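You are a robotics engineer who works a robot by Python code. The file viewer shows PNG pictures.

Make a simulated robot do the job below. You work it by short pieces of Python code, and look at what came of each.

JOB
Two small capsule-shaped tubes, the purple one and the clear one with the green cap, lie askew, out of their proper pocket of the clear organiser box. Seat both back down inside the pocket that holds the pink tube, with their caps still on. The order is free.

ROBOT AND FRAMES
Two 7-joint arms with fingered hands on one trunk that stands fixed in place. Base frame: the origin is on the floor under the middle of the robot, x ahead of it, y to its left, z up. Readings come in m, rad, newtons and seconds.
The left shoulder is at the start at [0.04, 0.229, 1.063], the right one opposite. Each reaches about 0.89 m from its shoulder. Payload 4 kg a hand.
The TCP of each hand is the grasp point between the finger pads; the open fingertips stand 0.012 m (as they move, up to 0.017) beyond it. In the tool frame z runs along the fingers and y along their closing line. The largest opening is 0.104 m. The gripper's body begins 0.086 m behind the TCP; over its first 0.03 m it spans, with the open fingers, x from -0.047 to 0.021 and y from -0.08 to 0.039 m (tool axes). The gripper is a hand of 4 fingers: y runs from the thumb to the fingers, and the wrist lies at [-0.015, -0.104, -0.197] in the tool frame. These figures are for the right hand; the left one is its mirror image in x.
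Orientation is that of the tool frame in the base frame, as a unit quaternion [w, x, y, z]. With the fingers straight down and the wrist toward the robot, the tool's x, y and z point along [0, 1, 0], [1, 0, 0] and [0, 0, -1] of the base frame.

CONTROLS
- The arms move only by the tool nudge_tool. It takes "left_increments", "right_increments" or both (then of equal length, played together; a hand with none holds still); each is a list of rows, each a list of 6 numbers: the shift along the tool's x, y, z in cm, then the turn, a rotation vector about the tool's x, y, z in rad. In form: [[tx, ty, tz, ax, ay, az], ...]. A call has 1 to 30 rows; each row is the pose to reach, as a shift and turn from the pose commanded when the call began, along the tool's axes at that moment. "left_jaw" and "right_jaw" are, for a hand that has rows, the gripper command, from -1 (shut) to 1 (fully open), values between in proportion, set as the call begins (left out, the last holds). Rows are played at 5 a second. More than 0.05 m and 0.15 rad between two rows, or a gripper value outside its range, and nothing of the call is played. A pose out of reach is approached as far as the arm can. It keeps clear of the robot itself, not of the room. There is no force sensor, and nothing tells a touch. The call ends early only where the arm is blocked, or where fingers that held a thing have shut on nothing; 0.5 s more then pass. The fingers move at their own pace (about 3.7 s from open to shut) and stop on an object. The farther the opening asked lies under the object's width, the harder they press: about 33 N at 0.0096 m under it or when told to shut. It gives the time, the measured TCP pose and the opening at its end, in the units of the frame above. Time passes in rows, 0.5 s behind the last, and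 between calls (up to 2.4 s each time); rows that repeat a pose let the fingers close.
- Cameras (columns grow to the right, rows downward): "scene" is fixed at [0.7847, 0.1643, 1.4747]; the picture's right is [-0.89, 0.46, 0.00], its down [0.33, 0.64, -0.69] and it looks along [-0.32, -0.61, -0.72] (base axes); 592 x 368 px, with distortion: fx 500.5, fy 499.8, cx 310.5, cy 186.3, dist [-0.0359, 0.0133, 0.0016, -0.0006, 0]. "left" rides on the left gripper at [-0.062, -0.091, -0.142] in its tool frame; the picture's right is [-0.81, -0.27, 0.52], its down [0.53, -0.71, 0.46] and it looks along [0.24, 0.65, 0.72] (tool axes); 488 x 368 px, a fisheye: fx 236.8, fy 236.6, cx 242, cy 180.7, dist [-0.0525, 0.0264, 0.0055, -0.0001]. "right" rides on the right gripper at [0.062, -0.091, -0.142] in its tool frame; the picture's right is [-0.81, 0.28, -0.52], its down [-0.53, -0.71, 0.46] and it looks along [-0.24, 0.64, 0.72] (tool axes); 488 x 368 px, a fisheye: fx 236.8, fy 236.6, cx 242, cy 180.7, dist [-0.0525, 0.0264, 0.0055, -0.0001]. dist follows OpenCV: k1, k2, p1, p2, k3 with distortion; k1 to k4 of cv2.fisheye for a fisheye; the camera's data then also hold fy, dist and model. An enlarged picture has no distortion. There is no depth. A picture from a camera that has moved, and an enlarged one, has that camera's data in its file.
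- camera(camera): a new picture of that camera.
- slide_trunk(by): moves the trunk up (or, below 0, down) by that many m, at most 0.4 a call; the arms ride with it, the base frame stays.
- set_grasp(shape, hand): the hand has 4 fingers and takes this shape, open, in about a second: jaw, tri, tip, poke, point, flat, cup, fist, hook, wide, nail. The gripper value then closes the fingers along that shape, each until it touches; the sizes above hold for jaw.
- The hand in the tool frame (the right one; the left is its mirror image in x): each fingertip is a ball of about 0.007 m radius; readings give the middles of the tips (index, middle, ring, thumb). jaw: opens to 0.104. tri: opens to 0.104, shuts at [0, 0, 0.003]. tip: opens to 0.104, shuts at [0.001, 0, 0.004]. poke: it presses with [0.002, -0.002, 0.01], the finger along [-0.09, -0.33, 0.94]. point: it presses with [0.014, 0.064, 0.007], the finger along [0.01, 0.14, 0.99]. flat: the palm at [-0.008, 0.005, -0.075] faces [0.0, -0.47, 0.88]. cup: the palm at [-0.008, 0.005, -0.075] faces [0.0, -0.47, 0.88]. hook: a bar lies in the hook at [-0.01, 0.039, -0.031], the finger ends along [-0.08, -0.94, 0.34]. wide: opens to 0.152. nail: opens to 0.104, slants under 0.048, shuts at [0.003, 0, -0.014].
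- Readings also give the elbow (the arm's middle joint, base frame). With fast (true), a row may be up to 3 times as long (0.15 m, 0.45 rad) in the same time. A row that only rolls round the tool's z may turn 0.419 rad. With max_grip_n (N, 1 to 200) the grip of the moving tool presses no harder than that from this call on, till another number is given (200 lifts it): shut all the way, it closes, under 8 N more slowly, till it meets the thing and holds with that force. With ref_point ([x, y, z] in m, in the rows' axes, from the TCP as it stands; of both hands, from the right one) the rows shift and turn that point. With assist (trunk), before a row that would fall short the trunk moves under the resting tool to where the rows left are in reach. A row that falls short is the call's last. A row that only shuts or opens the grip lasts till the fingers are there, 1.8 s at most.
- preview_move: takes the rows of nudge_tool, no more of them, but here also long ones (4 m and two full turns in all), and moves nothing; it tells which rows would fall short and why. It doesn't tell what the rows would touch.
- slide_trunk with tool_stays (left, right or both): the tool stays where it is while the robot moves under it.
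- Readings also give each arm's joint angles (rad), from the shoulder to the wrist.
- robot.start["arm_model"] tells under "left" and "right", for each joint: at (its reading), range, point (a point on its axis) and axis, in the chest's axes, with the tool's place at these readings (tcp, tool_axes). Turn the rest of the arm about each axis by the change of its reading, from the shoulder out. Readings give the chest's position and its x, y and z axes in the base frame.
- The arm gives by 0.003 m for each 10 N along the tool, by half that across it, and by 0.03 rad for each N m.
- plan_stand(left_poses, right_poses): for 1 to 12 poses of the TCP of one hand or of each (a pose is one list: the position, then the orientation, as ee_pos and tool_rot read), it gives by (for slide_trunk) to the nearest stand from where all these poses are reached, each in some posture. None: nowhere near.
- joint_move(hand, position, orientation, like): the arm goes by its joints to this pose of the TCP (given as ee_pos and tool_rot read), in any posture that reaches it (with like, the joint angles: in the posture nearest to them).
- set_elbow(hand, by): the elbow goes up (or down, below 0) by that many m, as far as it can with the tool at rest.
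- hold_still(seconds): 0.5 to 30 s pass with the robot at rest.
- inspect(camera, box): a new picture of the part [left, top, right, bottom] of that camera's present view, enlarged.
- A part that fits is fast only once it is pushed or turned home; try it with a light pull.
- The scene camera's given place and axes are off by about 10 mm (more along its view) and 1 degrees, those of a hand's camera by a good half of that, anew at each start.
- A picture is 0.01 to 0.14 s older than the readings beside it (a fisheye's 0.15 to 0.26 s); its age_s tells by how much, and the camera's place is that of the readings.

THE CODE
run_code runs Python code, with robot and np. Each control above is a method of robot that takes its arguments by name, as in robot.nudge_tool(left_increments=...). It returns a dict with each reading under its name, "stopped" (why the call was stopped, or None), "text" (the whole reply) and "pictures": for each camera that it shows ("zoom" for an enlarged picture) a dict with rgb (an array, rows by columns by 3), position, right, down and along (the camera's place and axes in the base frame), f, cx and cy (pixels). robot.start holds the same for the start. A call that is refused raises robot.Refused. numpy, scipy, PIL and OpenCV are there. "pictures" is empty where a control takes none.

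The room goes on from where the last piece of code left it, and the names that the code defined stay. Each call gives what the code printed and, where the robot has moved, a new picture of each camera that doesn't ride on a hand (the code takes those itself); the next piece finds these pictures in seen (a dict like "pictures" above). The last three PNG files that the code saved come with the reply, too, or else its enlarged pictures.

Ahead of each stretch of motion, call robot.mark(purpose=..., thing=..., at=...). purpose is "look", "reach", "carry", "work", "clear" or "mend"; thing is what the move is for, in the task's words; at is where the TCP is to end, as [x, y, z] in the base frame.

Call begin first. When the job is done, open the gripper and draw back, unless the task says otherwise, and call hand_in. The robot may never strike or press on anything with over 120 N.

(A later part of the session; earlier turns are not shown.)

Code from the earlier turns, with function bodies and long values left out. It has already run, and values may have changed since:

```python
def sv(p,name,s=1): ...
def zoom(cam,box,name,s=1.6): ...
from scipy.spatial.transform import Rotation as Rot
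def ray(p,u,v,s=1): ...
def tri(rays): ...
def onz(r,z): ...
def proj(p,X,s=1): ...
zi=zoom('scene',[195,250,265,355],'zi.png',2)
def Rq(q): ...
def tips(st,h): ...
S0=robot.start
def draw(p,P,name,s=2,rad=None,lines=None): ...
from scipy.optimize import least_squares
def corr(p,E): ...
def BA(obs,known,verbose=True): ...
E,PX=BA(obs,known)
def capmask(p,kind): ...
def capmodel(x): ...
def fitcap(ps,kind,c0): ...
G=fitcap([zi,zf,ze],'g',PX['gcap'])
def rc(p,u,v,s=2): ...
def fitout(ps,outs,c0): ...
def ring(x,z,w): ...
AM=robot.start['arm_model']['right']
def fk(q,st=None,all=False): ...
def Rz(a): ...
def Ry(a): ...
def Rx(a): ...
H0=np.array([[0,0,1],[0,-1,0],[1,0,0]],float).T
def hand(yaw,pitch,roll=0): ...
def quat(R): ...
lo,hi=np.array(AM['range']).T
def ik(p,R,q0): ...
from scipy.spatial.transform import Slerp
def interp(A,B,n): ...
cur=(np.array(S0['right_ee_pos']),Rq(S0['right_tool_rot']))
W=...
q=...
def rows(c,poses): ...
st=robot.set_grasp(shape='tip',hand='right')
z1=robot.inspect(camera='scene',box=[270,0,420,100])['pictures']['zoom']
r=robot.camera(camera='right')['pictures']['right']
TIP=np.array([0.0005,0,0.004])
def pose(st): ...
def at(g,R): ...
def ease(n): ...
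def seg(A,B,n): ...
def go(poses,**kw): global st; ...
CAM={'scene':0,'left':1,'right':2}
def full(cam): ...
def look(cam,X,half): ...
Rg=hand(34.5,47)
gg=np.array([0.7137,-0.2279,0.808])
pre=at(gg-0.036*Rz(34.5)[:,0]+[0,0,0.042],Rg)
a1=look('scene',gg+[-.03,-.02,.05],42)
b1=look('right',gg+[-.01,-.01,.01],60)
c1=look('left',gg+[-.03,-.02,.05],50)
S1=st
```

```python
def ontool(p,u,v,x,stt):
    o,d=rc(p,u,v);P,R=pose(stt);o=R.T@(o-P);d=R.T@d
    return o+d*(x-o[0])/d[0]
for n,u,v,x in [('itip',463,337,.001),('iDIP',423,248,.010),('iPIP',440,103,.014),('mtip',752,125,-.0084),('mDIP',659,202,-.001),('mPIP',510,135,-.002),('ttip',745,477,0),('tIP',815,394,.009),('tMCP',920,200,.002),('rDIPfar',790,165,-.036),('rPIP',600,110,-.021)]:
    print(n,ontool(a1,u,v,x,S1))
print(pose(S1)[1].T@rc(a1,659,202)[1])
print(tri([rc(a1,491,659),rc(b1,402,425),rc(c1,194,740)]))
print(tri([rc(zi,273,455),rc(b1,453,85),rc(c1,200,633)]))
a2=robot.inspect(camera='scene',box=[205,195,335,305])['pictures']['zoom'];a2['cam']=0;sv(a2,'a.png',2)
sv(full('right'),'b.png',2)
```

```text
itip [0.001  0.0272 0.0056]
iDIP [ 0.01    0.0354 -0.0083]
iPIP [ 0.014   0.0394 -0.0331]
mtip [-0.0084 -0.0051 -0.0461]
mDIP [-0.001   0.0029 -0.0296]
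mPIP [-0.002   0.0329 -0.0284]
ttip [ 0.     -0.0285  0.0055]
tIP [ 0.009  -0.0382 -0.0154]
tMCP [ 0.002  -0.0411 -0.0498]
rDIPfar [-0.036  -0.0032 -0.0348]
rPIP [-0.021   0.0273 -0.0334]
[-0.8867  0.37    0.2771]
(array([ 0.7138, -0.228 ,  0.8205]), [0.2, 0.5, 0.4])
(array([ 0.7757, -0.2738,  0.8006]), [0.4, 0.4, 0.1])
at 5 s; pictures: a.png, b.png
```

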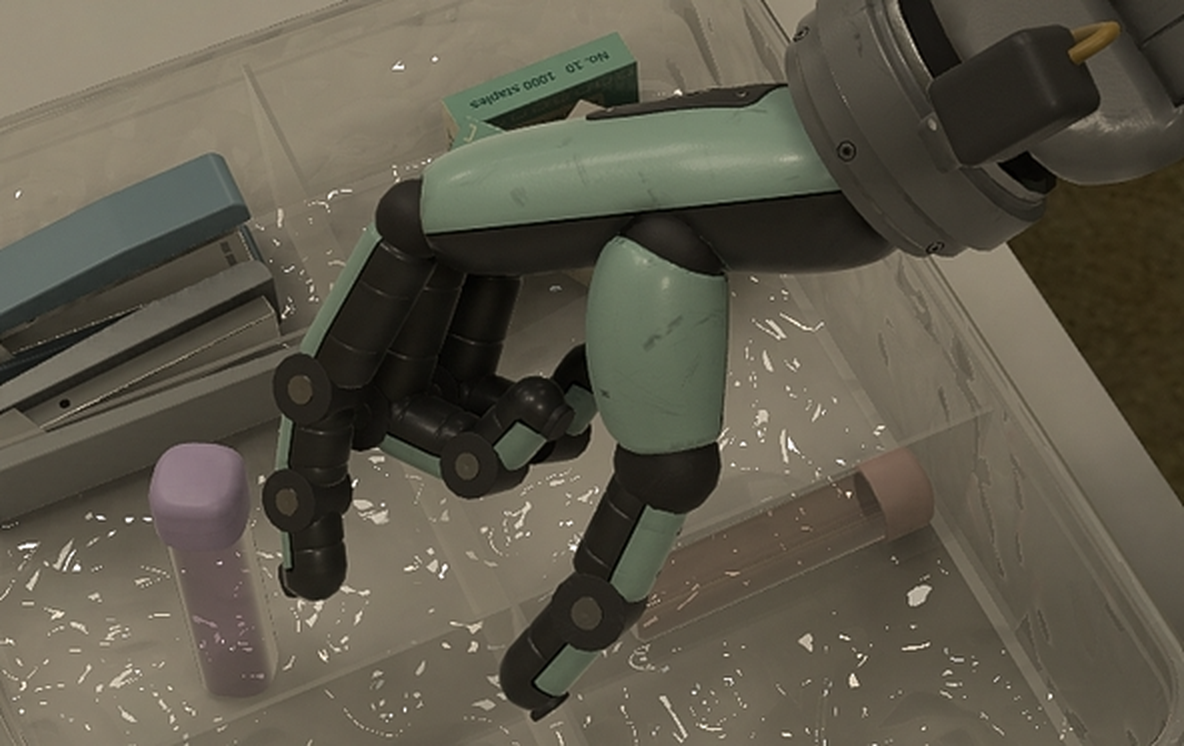

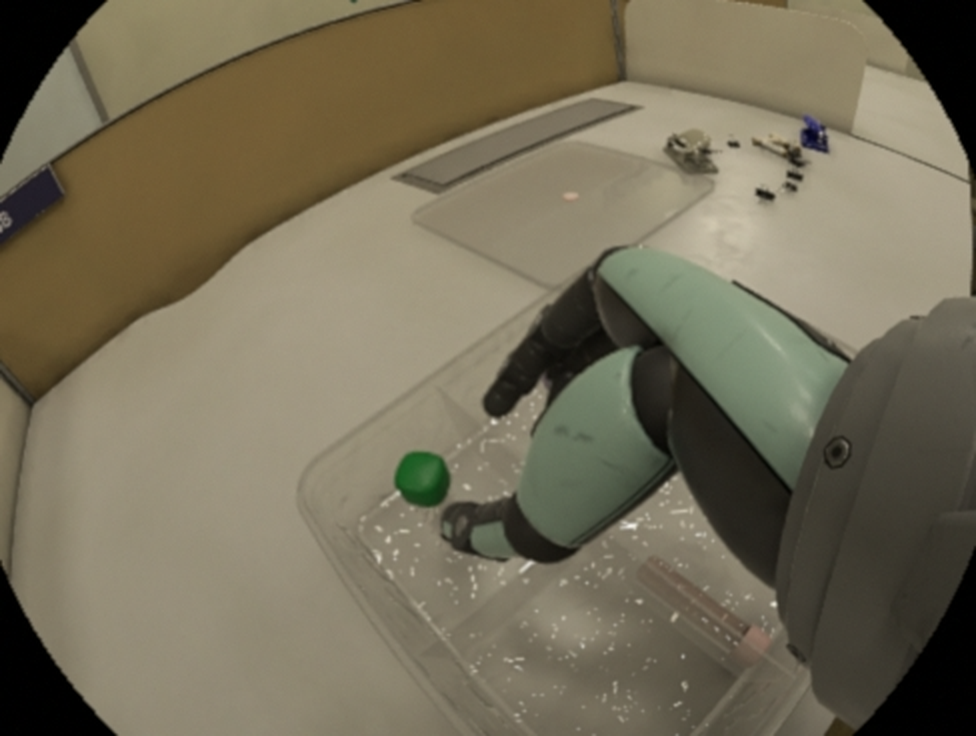

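```python
Rg=hand(34.5,49)
gg=np.array([0.7137,-0.228,0.8075])
go(seg(pose(st),at(gg,Rg),6))
def views(X,lines=None,h=(42,60,50)):
    global a1,b1,c1
    a1=look('scene',X,h[0]);b1=look('right',X,h[1]);c1=look('left',X,h[2])
    for p,n in ((a1,'a.png'),(b1,'b.png'),(c1,'c.png')): draw(corr(p,E),tips(st,'right')[[0,3]],n,lines=lines)
print(tips(st,'right'),tips(st,'right')[[0,3]].mean(0))
views(gg)
```

```text
t 6.4 stopped None pos [ 0.7097 -0.2311  0.8096] err mm [-1.5263 -1.3999 -0.5908] rot err [ 0.0053 -0.0018  0.0001] w 0.0405
q [0.682, 0.424, -0.489, 1.646, 0.082, -1.332, 1.679] elbow [0.2624, -0.36, 0.8322] tips [[0.0009, 0.0277, 0.0036], [-0.0084, -0.0038, -0.0466], [-0.0251, -0.0067, -0.0547], [-0.0001, -0.0275, 0.0032]] chest [0.0145, 0.0001, 1.0619]
[[ 0.7279 -0.2522  0.8074]
 [ 0.6771 -0.249   0.8391]
 [ 0.6607 -0.2568  0.8342]
 [ 0.6958 -0.2073  0.8072]] [ 0.7118 -0.2297  0.8073]
at 6 s; pictures: scene, a.png, b.png, c.png
```

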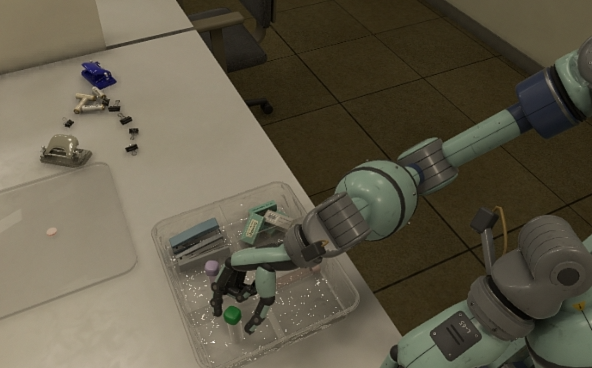

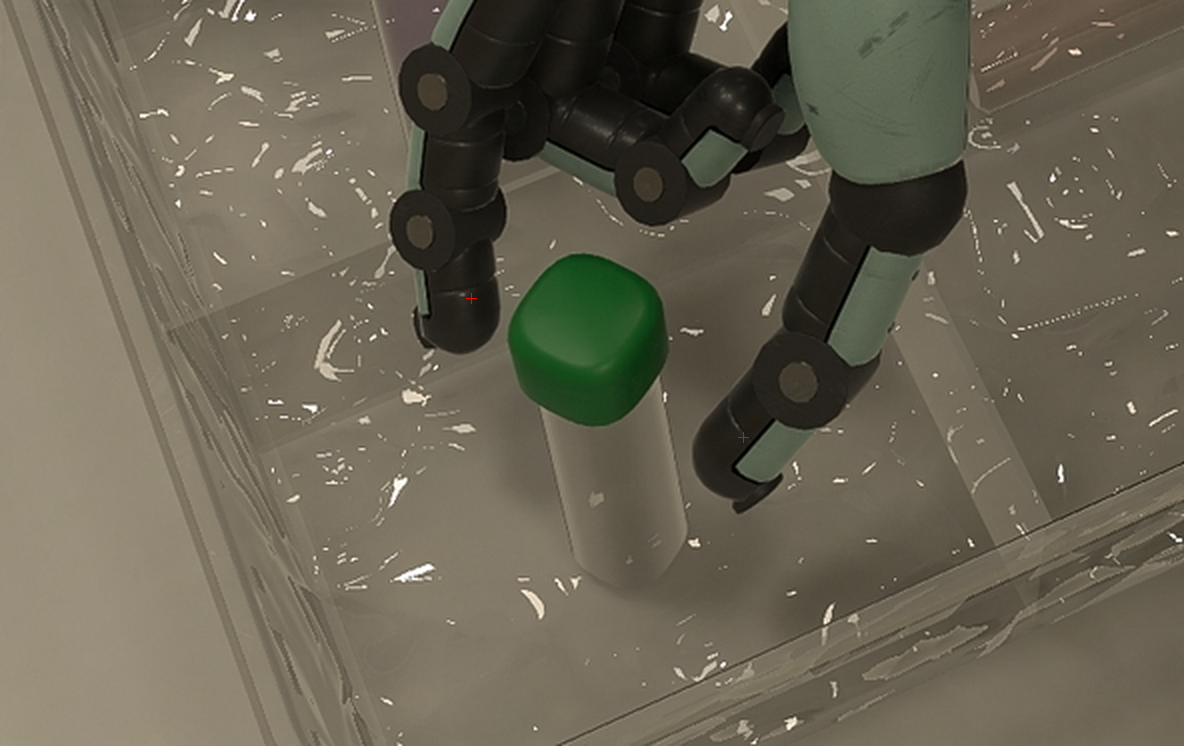

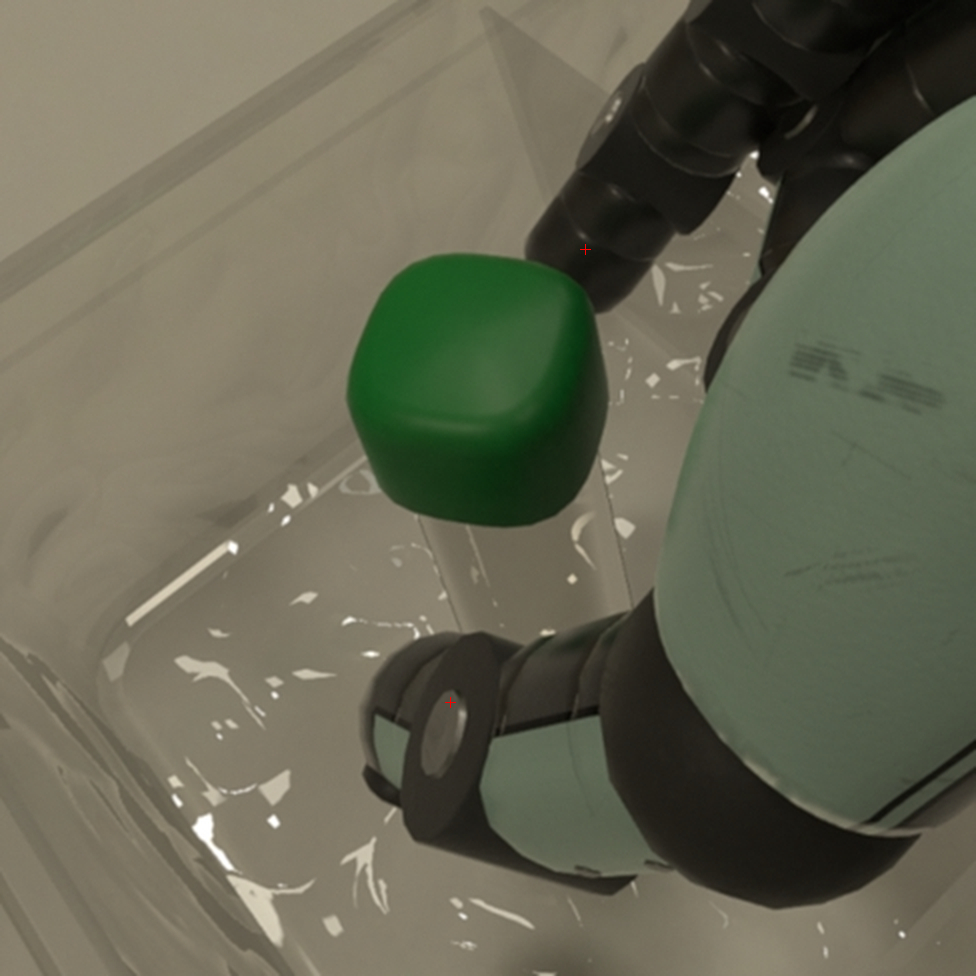

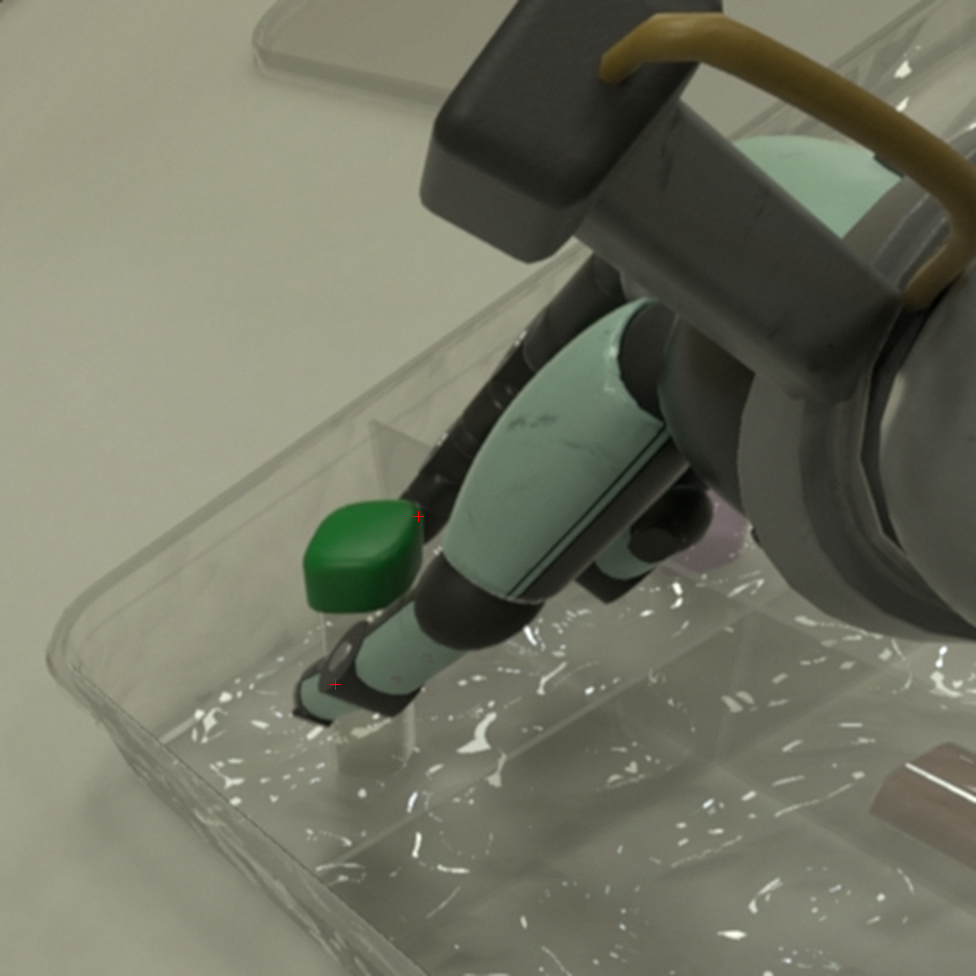

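```python
ti=tri([rc(a1,461,313),rc(b1,578,260)]);tt=tri([rc(a1,736,454),rc(b1,437,712)]);cc=tri([rc(a1,588,340),rc(b1,478,390),rc(c1,364,556)])
print(ti,tt,cc);d=cc[0]-(ti[0]+tt[0])/2;print(d)
d[2]=0;d=np.clip(d,-.002,.002)
p,R=pose(st)
go([(p+d,R)]*3,right_jaw=-1,max_grip_n=8)
views(gg)
```

```text
(array([ 0.73  , -0.2523,  0.8036]), [0.1, 0.1]) (array([ 0.6975, -0.2064,  0.8042]), [0.2, 0.2]) (array([ 0.7139, -0.2281,  0.8203]), [0.3, 0.9, 0.7])
[0.0001 0.0013 0.0164]
t 7.5 stopped None pos [ 0.7102 -0.2306  0.8095] err mm [ 0.3964 -0.7874 -0.1   ] rot err [0. 0. 0.] w 0.0141
q [0.684, 0.422, -0.489, 1.644, 0.08, -1.332, 1.679] elbow [0.2624, -0.3583, 0.8298] tips [[0.0006, 0.013, 0.0056], [-0.0084, -0.0038, -0.0466], [-0.0251, -0.0067, -0.0547], [-0.0003, -0.0177, 0.0034]] chest [0.0145, 0.0001, 1.0619]
at 7 s; pictures: scene, a.png, b.png, c.png
```

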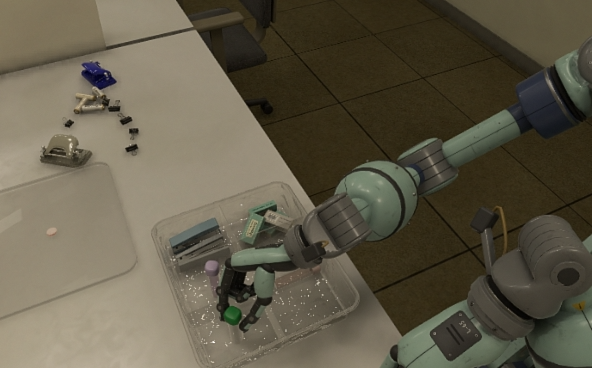

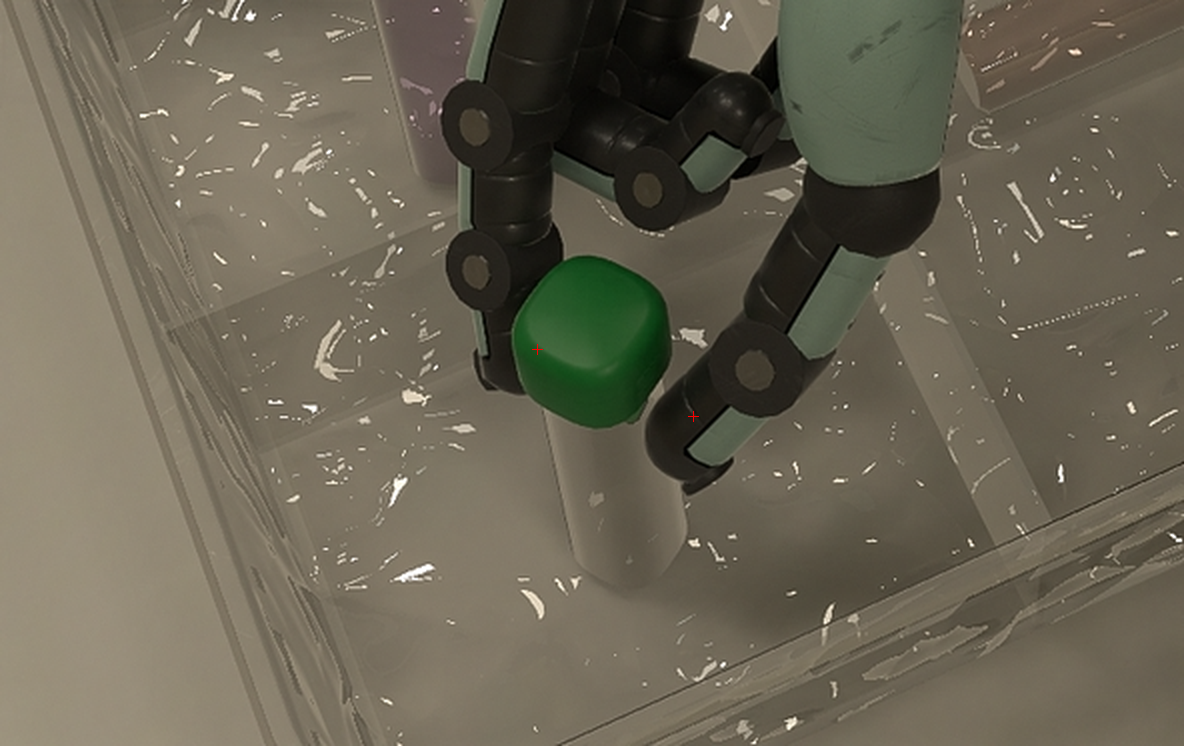

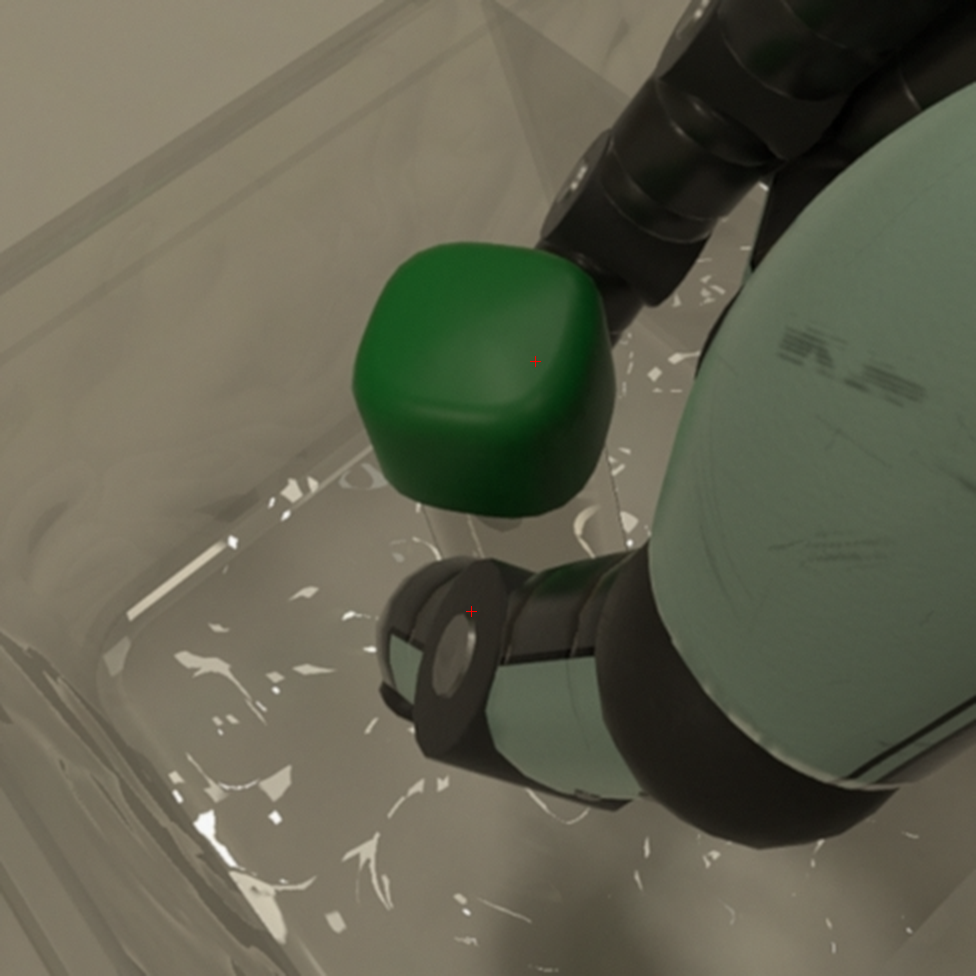

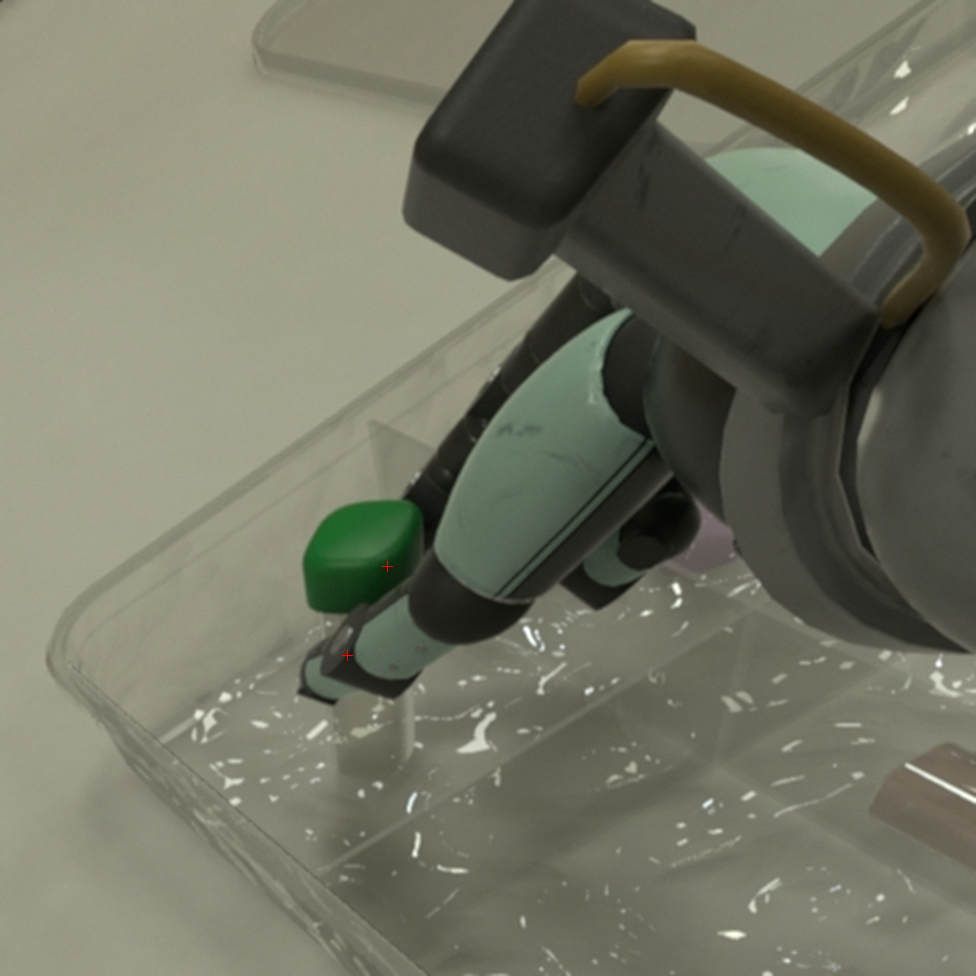

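```python
r=robot.camera(camera='right');print(r['text'],r.keys())
views(gg,h=(30,45,35))
```

```text
taken dict_keys(['stopped', 'text', 'taken', 'pictures'])
at 7 s; pictures: a.png, b.png, c.png
```

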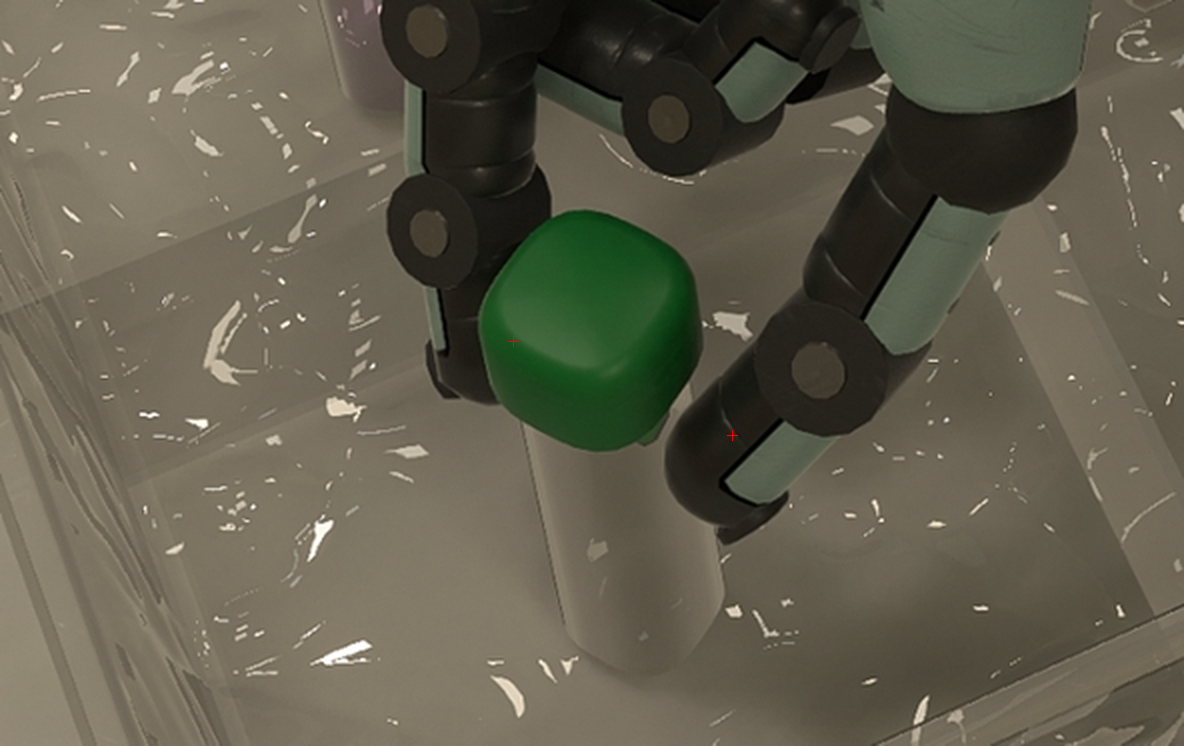

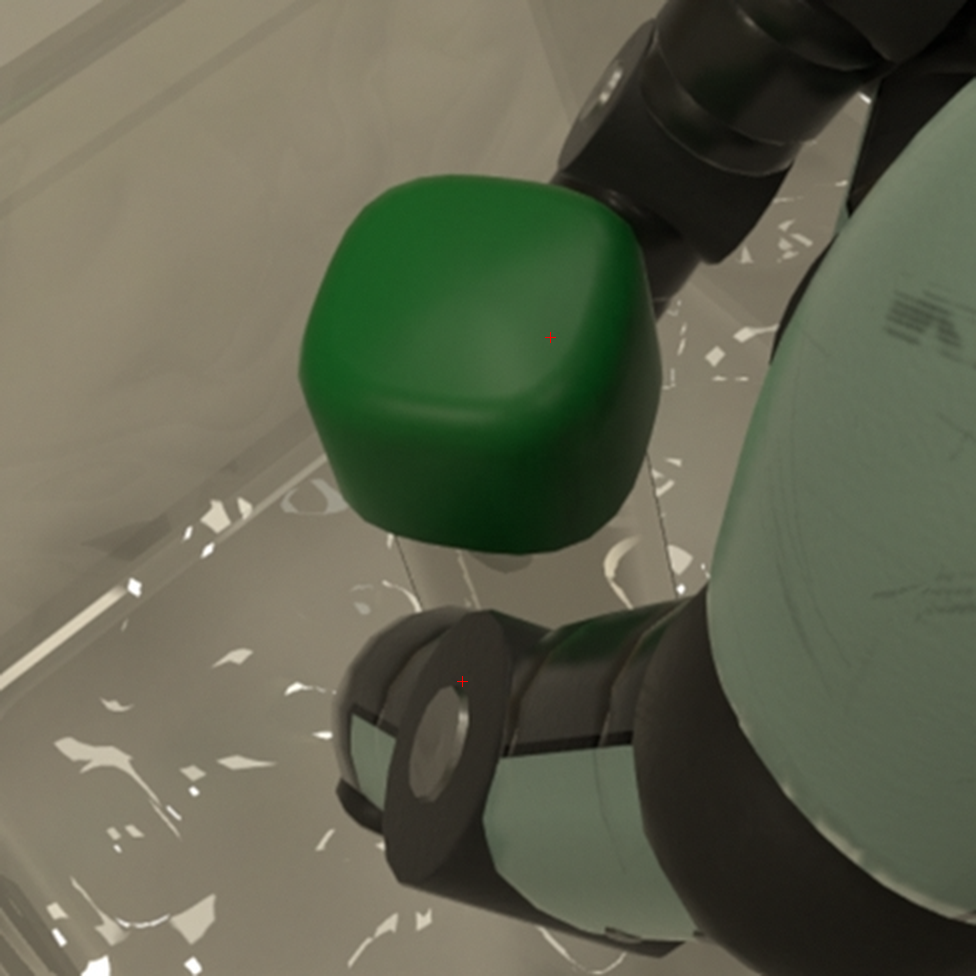

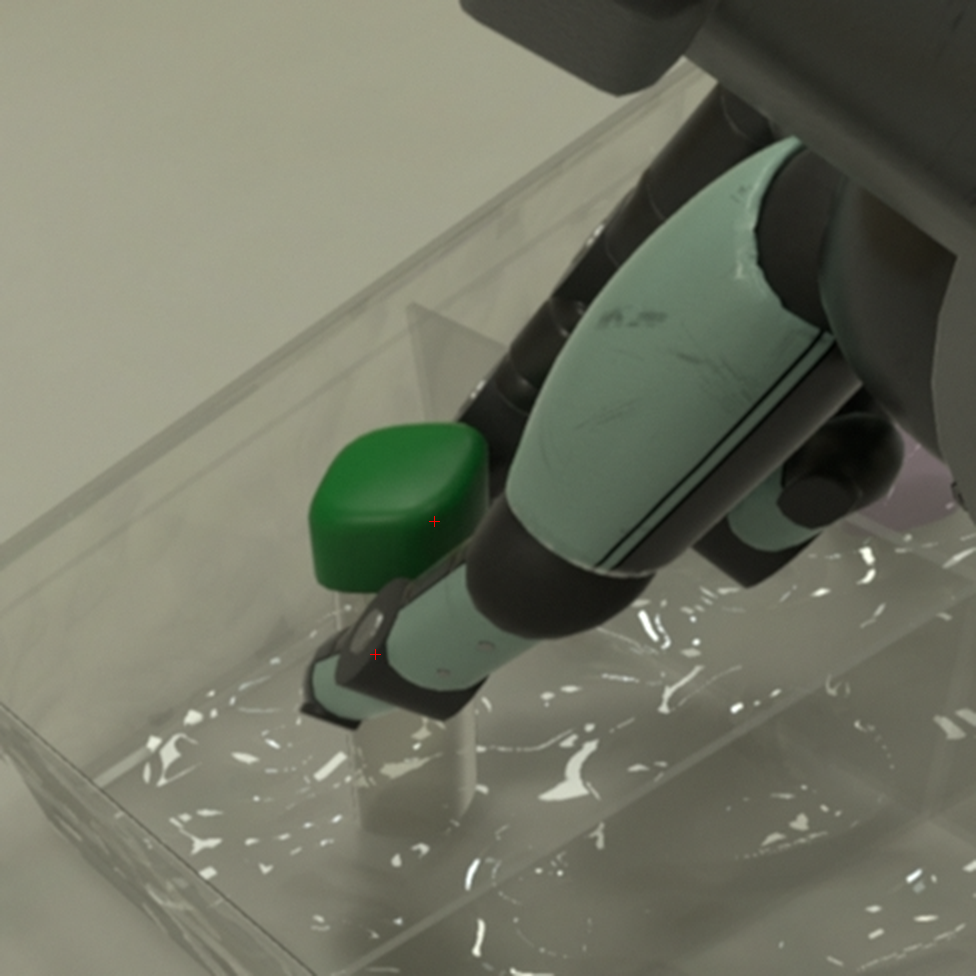

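```python
Sg=st
def handpts(op):
    e=(op-0.0185)/2
    ch=[[(.0006,.0165+e,.007,.008),(.003,.026+.85*e,-.006,.008),(.006,.033+.55*e,-.03,.009),(.012,.022,-.075,.011)],
    [(0,-.0175-e,.006,.008),(.001,-.029-.85*e,-.014,.009),(.002,-.036-.45*e,-.048,.011),(.003,-.036,-.075,.016)],
    [(-.009,.003,-.029,.008),(-.01,.033,-.028,.009),(-.012,.022,-.078,.011)],
    [(-.028,.002,-.037,.008),(-.031,.029,-.035,.009),(-.034,.018,-.08,.011)]]
    return np.concatenate([np.linspace(c[i],c[i+1],5) for c in ch for i in range(len(c)-1)])
WALLS=[((.52,-.2755,.75),(.78,-.273,.801)),((.52,-.372,.75),(.78,-.3695,.801)),((.6535,-.47,.75),(.656,-.17,.801)),((.52,-.47,.75),(.536,-.17,.807))]
def dbox(P,b): return np.linalg.norm(np.maximum(np.maximum(np.array(b[0])-P,P-np.array(b[1])),0),axis=1)
def dseg(P,a,b):
    a=np.array(a);b=np.array(b);t=np.clip((P-a)@(b-a)/((b-a)@(b-a)),0,1);return np.linalg.norm(P-a-np.outer(t,b-a),axis=1)
PINK=((.545,-.2875,.7615),(.617,-.2865,.761),.011)
def clear(ps,op,tubes):
    H=handpts(op);P=ps[0]+H[:,:3]@ps[1].T
    return np.array([(dbox(P,b)-H[:,3]).min() for b in WALLS]+[(dseg(P,a,b)-r-H[:,3]).min() for a,b,r in tubes])*1000
p,R=pose(Sg)
GT=R.T@(np.array([.7137,-.228,.8035])-p);AX=R.T@np.array([0,0,1.]);print(GT,AX)
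def place(g,R): return (np.array(g)-R@GT,R)
for y in (-.332,-.338):
  for yaw in (0,15):
    for roll in (0,-10):
      for z in (.765,.776):
        R=hand(yaw,120,roll);ps=place([.6,y,z],R)
        q=np.array(st['right_joint angles'])
        for pp,RR in interp(pose(st),ps,5): q,e=ik(pp-RR@np.array([0,.013,.008]),RR,q)
        print(y,yaw,roll,z,clear(ps,.025,[PINK]).round(1),'bottom',(np.array([.6,y,z])-R@AX*.0525).round(3),q.round(2),round(e,2))
```

```text
[-0.0007 -0.0001  0.0074] [ 0.6594 -0.0034 -0.7518]
-0.332 0 0 0.765 [10.4 -6.4  8.8 50.8  3.8] bottom [ 0.55  -0.332  0.748] [ 1.38  0.11 -1.38  0.28  0.75 -1.98  1.47] 0.06
-0.332 0 0 0.776 [13.2 -4.7 16.2 53.5 10.3] bottom [ 0.55  -0.332  0.759] [ 1.41  0.14 -1.51  0.34  0.89 -2.    1.5 ] 0.02
-0.332 0 -10 0.765 [ 1.1 -0.9  8.5 51.6 -0.7] bottom [ 0.55  -0.335  0.748] [ 1.37  0.03 -1.58  0.2   0.78 -1.97  1.52] 0.45
-0.332 0 -10 0.776 [ 5.7  0.9 16.1 55.1  7.1] bottom [ 0.55  -0.335  0.759] [ 1.39  0.03 -1.62  0.21  0.83 -1.98  1.52] 0.29
-0.332 15 0 0.765 [ 5.1 -1.   4.3 51.9  3. ] bottom [ 0.552 -0.345  0.748] [ 1.4   0.33 -1.56  0.81  0.9  -2.    1.53] 0.01
-0.332 15 0 0.776 [ 9.1  1.9 10.3 51.9 10.2] bottom [ 0.552 -0.345  0.759] [ 1.43  0.34 -1.62  0.83  0.96 -2.    1.54] 0.01
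-0.332 15 -10 0.765 [-4.6  6.1  8.7 51.9 -1.9] bottom [ 0.553 -0.348  0.748] [ 1.44  0.28 -1.77  0.82  0.96 -2.    1.66] 0.01
-0.332 15 -10 0.776 [ 1.4  6.2 15.1 51.9  6.4] bottom [ 0.553 -0.348  0.759] [ 1.47  0.29 -1.82  0.84  1.01 -2.    1.67] 0.01
-0.338 0 0 0.765 [16.3 -9.   8.8 50.8  8.7] bottom [ 0.55  -0.338  0.748] [ 1.38  0.12 -1.37  0.28  0.73 -1.98  1.46] 0.06
-0.338 0 0 0.776 [18.9 -8.7 16.2 53.5 15.1] bottom [ 0.55  -0.338  0.759] [ 1.41  0.15 -1.48  0.34  0.85 -2.    1.49] 0.02
-0.338 0 -10 0.765 [ 7.  -6.9  8.5 51.6  3.4] bottom [ 0.55  -0.341  0.748] [ 1.37  0.04 -1.57  0.2   0.77 -1.96  1.52] 0.42
-0.338 0 -10 0.776 [11.2 -5.1 16.1 55.1 11.3] bottom [ 0.55  -0.341  0.759] [ 1.39  0.04 -1.61  0.21  0.82 -1.98  1.51] 0.26
-0.338 15 0 0.765 [10.5 -7.   4.3 51.9  7.5] bottom [ 0.552 -0.351  0.748] [ 1.39  0.34 -1.55  0.81  0.89 -2.    1.52] 0.01
-0.338 15 0 0.776 [14.8 -4.1 10.3 51.9 14.8] bottom [ 0.552 -0.351  0.759] [ 1.43  0.35 -1.6   0.83  0.95 -2.    1.53] 0.01
-0.338 15 -10 0.765 [ 0.9  0.2  8.7 51.9  1.9] bottom [ 0.553 -0.354  0.748] [ 1.43  0.3  -1.76  0.83  0.94 -2.    1.65] 0.01
-0.338 15 -10 0.776 [ 6.4  0.2 15.1 51.9 10.3] bottom [ 0.553 -0.354  0.759] [ 1.47  0.3  -1.8   0.85  0.99 -2.    1.66] 0.01
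at 7 s; pictures: none, as the robot has not moved
```

```python
from scipy.optimize import minimize
def lay(v,Lb,Lt):
    R=hand(*v[3:6]);g=np.array(v[:3]);a=R@AX
    h=np.array([a[0],a[1],0]);h/=np.linalg.norm(h)
    inc=np.arcsin(np.clip((g[2]-.76)/Lb,-1,1))
    b=g-h*Lb*np.cos(inc);b[2]=.7605
    return place(g,R),b,h,b+h*(Lb+Lt)
def tpts(b,h,L,rb,rcap):
    s=np.linspace(.006,L-.006,14);return np.c_[b+np.outer(s,h),np.where(s>L-.016,rcap,rb)]
PK=tpts(np.array([.622,-.2863,.7605]),np.array([-1,-.015,0]),.083,.0095,.011)
def tt_(A,B): return (np.linalg.norm(A[:,None,:2]-B[None,:,:2],axis=2)-A[:,None,3]-B[None,:,3]).min()*1000
def tw(A): return np.array([(A[:,0]-A[:,3]).min()-.536,.656-(A[:,0]+A[:,3]).max(),(A[:,1]-A[:,3]).min()+.3695])*1000
sc=np.array([.001,.001,.001,1,1,1]*2)
def cons(x):
    v=x*sc
    pa,ba,ha,ea=lay(v[:6],.0525,.026);pb,bb,hb,eb=lay(v[6:],.055,.026)
    A=tpts(ba,ha,.0785,.0095,.011);B=tpts(bb,hb,.081,.009,.0105)
    return np.r_[clear(pa,.023,[PINK])-2,clear(pb,.0225,[PINK,(ba+ha*.005,ea-ha*.005,.0115)])-2,tt_(A,PK)-2.5,tt_(A,B)-3,tw(A)-3,tw(B)-3]
for pm in (105,112,120):
  best=None
  for y0 in (5,15,25):
    x0=np.array([.6,-.317,.785,y0,pm,5,.605,-.339,.79,y0,pm,-8])/sc
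    bd=[(560,640),(-360,-300),(762,800),(0,35),(pm,pm),(-14,14)]*2
    s=minimize(lambda x:(x[2]-760)**2+(x[8]-760)**2+.1*(x[5]**2+x[11]**2),x0,bounds=bd,constraints={'type':'ineq','fun':cons},method='SLSQP',options={'maxiter':200})
    if cons(s.x).min()>-.3 and (best is None or s.fun<best.fun): best=s
  v=best.x*sc;print(pm,v[:6],v[6:],cons(best.x).round(1))
  print('   A',lay(v[:6],.0525,.026)[1::2],'B',lay(v[6:],.055,.026)[1::2])
```

```text
105 [  0.5834  -0.3255   0.7702  35.     105.      -7.05  ] [  0.6236  -0.3378   0.7677  13.9624 105.     -14.    ] [-0.  11.9 29.5 23.3  0.4  1.4 -0.   0.  61.4  3.4  0.   2.4  0.   0.
 42.5  2.3 31.2 -0.   0.5]
   A (array([ 0.5439, -0.3585,  0.7605]), array([ 0.6041, -0.3082,  0.7605])) B (array([ 0.5736, -0.3594,  0.7605]), array([ 0.648 , -0.3273,  0.7605]))
112 [  0.5888  -0.3226   0.7645  35.     112.      11.5478] [  0.6112  -0.3371   0.7793  28.2287 112.       3.6735] [ 4.8 -0.   7.2 32.9 -0.  18.2  0.   0.  57.1 17.7  0.   3.1  0.   0.
 35.6 11.6 22.5 10.3  0. ]
   A (array([ 0.5433, -0.3483,  0.7605]), array([ 0.6116, -0.3097,  0.7605])) B (array([ 0.5651, -0.3602,  0.7605]), array([ 0.6376, -0.3239,  0.7605]))
120 [  0.5883  -0.322    0.7652  35.     120.      13.8231] [  0.6109  -0.3383   0.7805  24.7276 120.      -0.9399] [ 2.2  2.6  0.  32.6 -0.  13.5 -0.   0.  58.  16.9  0.   2.1 -0.   0.
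 36.2 11.5 22.2  9.9 -0. ]
   A (array([ 0.5433, -0.3485,  0.7605]), array([ 0.6109, -0.3086,  0.7605])) B (array([ 0.5648, -0.3601,  0.7605]), array([ 0.638 , -0.3255,  0.7605]))
at 7 s; pictures: none, as the robot has not moved
```

```python
from scipy.interpolate import PchipInterpolator
def flow(keys,n):
    # keys: (t, grip point, (yaw,pitch,roll))
    T=[k[0] for k in keys];V=np.array([np.r_[k[1],k[2]] for k in keys])
    f=PchipInterpolator(T,V)
    return [place(v[:3],hand(*v[3:])) for v in f(np.linspace(T[0],T[-1],n+1)[1:])]
def grip(): p,R=pose(st);return p+R@GT
g0=grip()
keys=[(0,g0,(34.5,49,0)),(1,g0+[0,0,.005],(34.5,49,0)),(4,g0+[0,0,.048],(34.5,49,0)),(7,[.70,-.238,.872],(33,58,0)),(14,[.612,-.308,.868],(25,98,3)),(17,[.597,-.319,.845],(23,110,4)),(20,[.595,-.32,.822],(23,113,4))]
path=flow(keys,20)
rw=rows(pose(st),path)
print(max(np.linalg.norm(a[0]-b[0]) for a,b in zip(path[:-1],path[1:])),max(Rot.from_matrix(a[1].T@b[1]).magnitude() for a,b in zip(path[:-1],path[1:])))
PURP=((.7138,-.3185,.76),(.7138,-.3185,.825),.012)
print(np.min([clear(ps,.0185,[PINK,PURP]) for ps in path],0))
print(robot.preview_move(right_increments=rw+rows(pose(st),[place([.596,-.32,.77],hand(23,113,4))]))['text'])
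for z in (.765,.768,.772): print(z,clear(place([.596,-.32,z],hand(23,113,4)),.023,[PINK]))
```

```text
0.019145945700358522 0.1151090905524526
[11.2815 31.9013 21.2176 48.0458 46.2172 24.503 ]
every row is in reach
right fingertips at the last pose, as now bent (base frame): [[0.604, -0.329, 0.772], [0.609, -0.313, 0.824], [0.598, -0.315, 0.838], [0.592, -0.301, 0.776]]
0.765 [-0.9572  9.7943 10.2698 45.459  -3.3446]
0.768 [-0.2375  9.8118 11.212  45.459  -1.6543]
0.772 [ 1.803  10.4006 12.7547 45.459   0.7563]
at 7 s; pictures: scene
```

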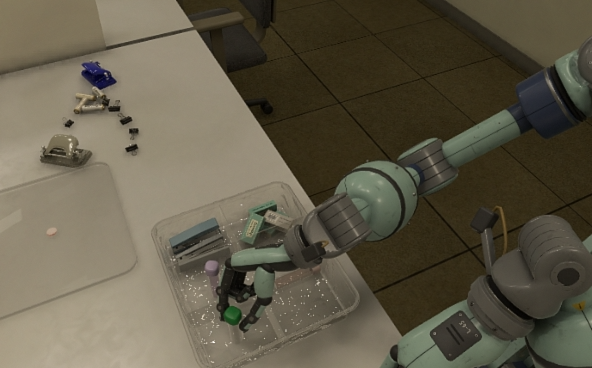

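```python
keys=[(0,g0,(34.5,49,0)),(1,g0+[0,0,.005],(34.5,49,0)),(4,g0+[0,0,.048],(34.5,49,0)),(7,[.70,-.238,.872],(33,58,0)),(14,[.612,-.31,.868],(28,98,7)),(17,[.598,-.32,.843],(26,110,10)),(20,[.596,-.3215,.815],(26,113,10))]
path=flow(keys,20)
Bt=np.array([p+R@(GT-AX*.048) for p,R in path]);print([round((dbox(Bt,b).min()-.0105)*1000,1) for b in WALLS])
for z in (.765,.768,.772): print(z,clear(place([.597,-.3215,z],hand(26,113,10)),.023,[PINK]))
assert min(dbox(Bt,b).min()-.0105 for b in WALLS)>.005
robot.mark(purpose='carry',thing='clear tube with the green cap',at=[float(v) for v in place([.597,-.3215,.768],hand(26,113,10))[0]])
go(path)
print(grip())
def tubelines(g,a,Lb=.0525,Lt=.026): return [[g-a*Lb,g+a*Lt]]
views(grip()+[-.01,0,-.02],lines=tubelines(grip(),pose(st)[1]@AX),h=(48,80,55))
```

```text
[np.float64(16.5), np.float64(21.7), np.float64(16.4), np.float64(9.1)]
0.765 [ 4.5036  3.9578  4.9018 45.6606 -0.2075]
0.768 [ 5.567   6.2012  6.6615 45.6606  1.2828]
0.772 [ 6.4655  6.3423  7.7396 45.6606  3.7385]
t 11.9 stopped None pos [ 0.601  -0.3206  0.8227] err mm [1.2855 0.5032 1.2926] rot err [-0.0042 -0.0003 -0.0045] w 0.0123
q [1.473, 0.583, -1.485, 1.229, 1.026, -1.972, 1.506] elbow [0.3431, -0.3912, 1.0384] tips [[0.0006, 0.0107, 0.0036], [-0.0092, -0.0024, -0.0586], [-0.0246, -0.004, -0.0654], [0.0009, -0.0173, 0.0027]] chest [0.0146, 0.0, 1.0623]
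[ 0.5973 -0.321   0.8163]
at 12 s; pictures: scene, a.png, b.png, c.png
```

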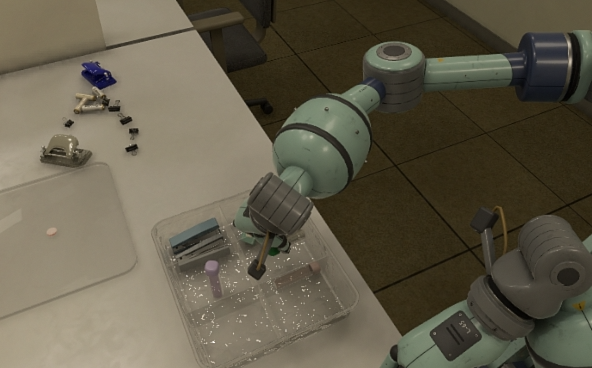

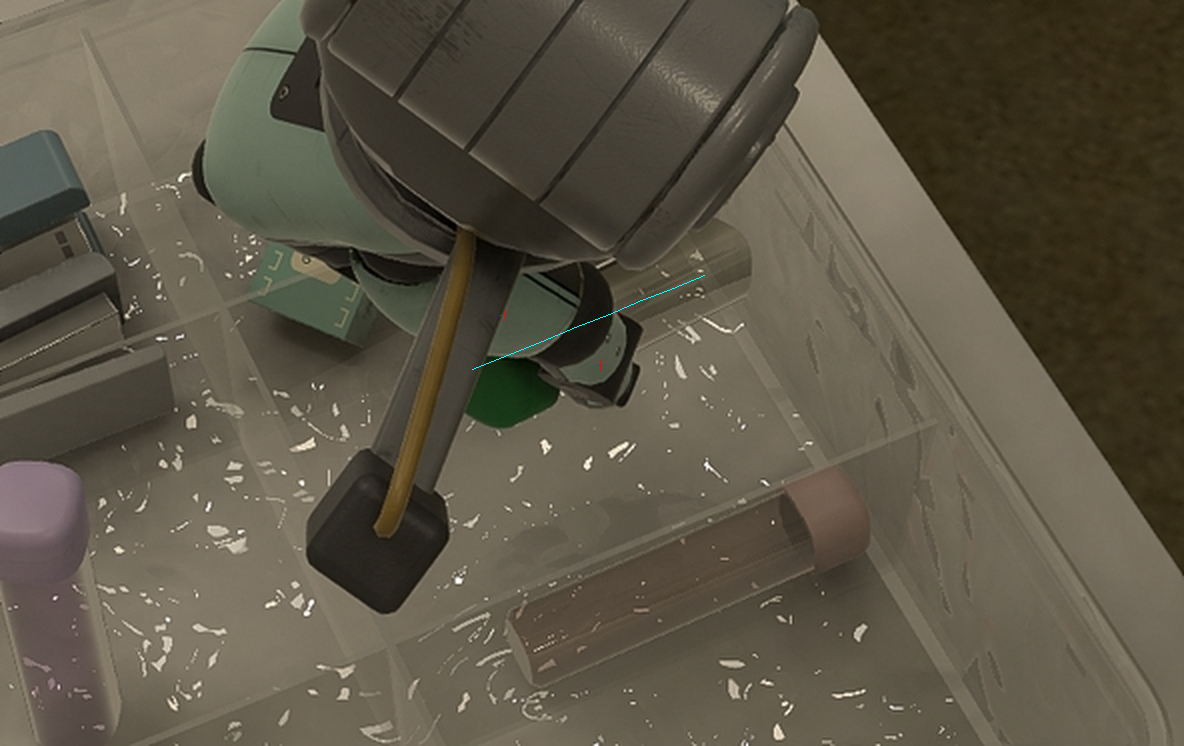

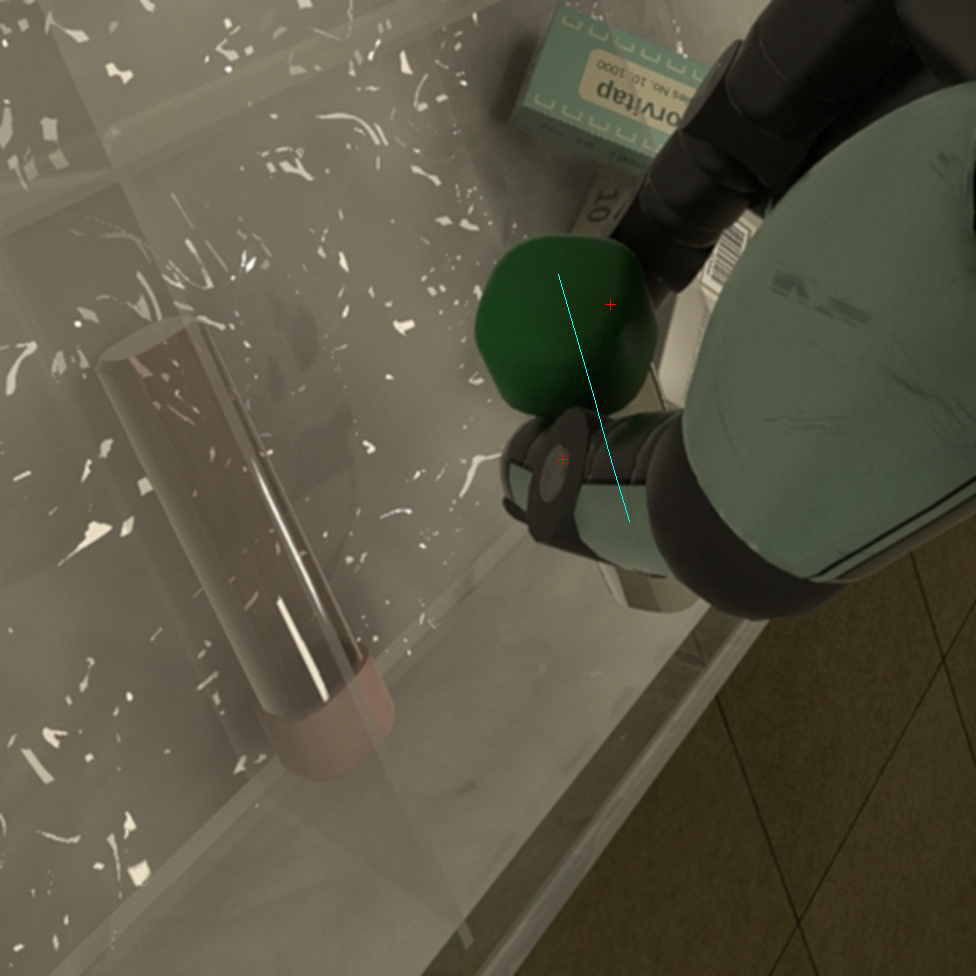

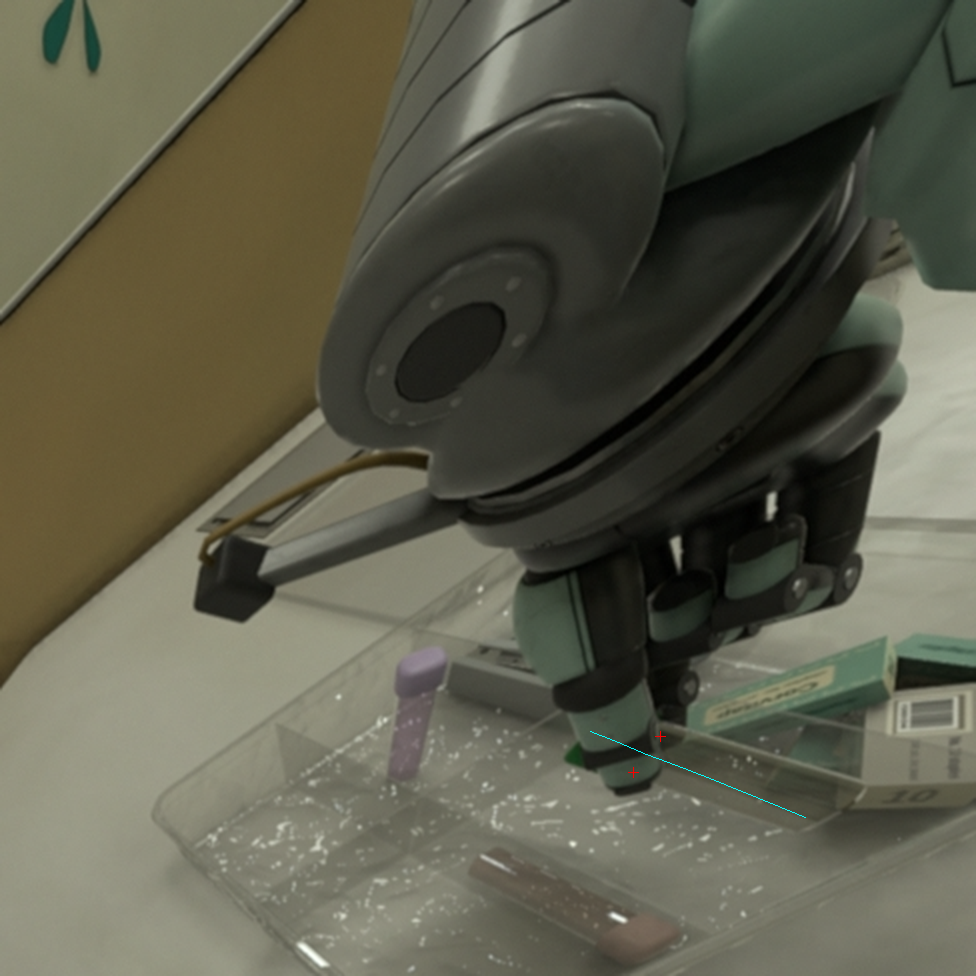

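```python
gq=grip();aq=pose(st)[1]@AX
a1=look('scene',gq-aq*.02,22);b1=look('right',gq-aq*.005,42);c1=look('left',gq-aq*.025,28)
for p,n in ((a1,'a.png'),(b1,'b.png'),(c1,'c.png')):
    q=corr(p,E);q['rgb']=np.clip(p['rgb']*1.5,0,255).astype(np.uint8);draw(q,[gq+aq*.0175,gq-aq*.0525],n)
```

```text
at 12 s; pictures: a.png, b.png, c.png
```

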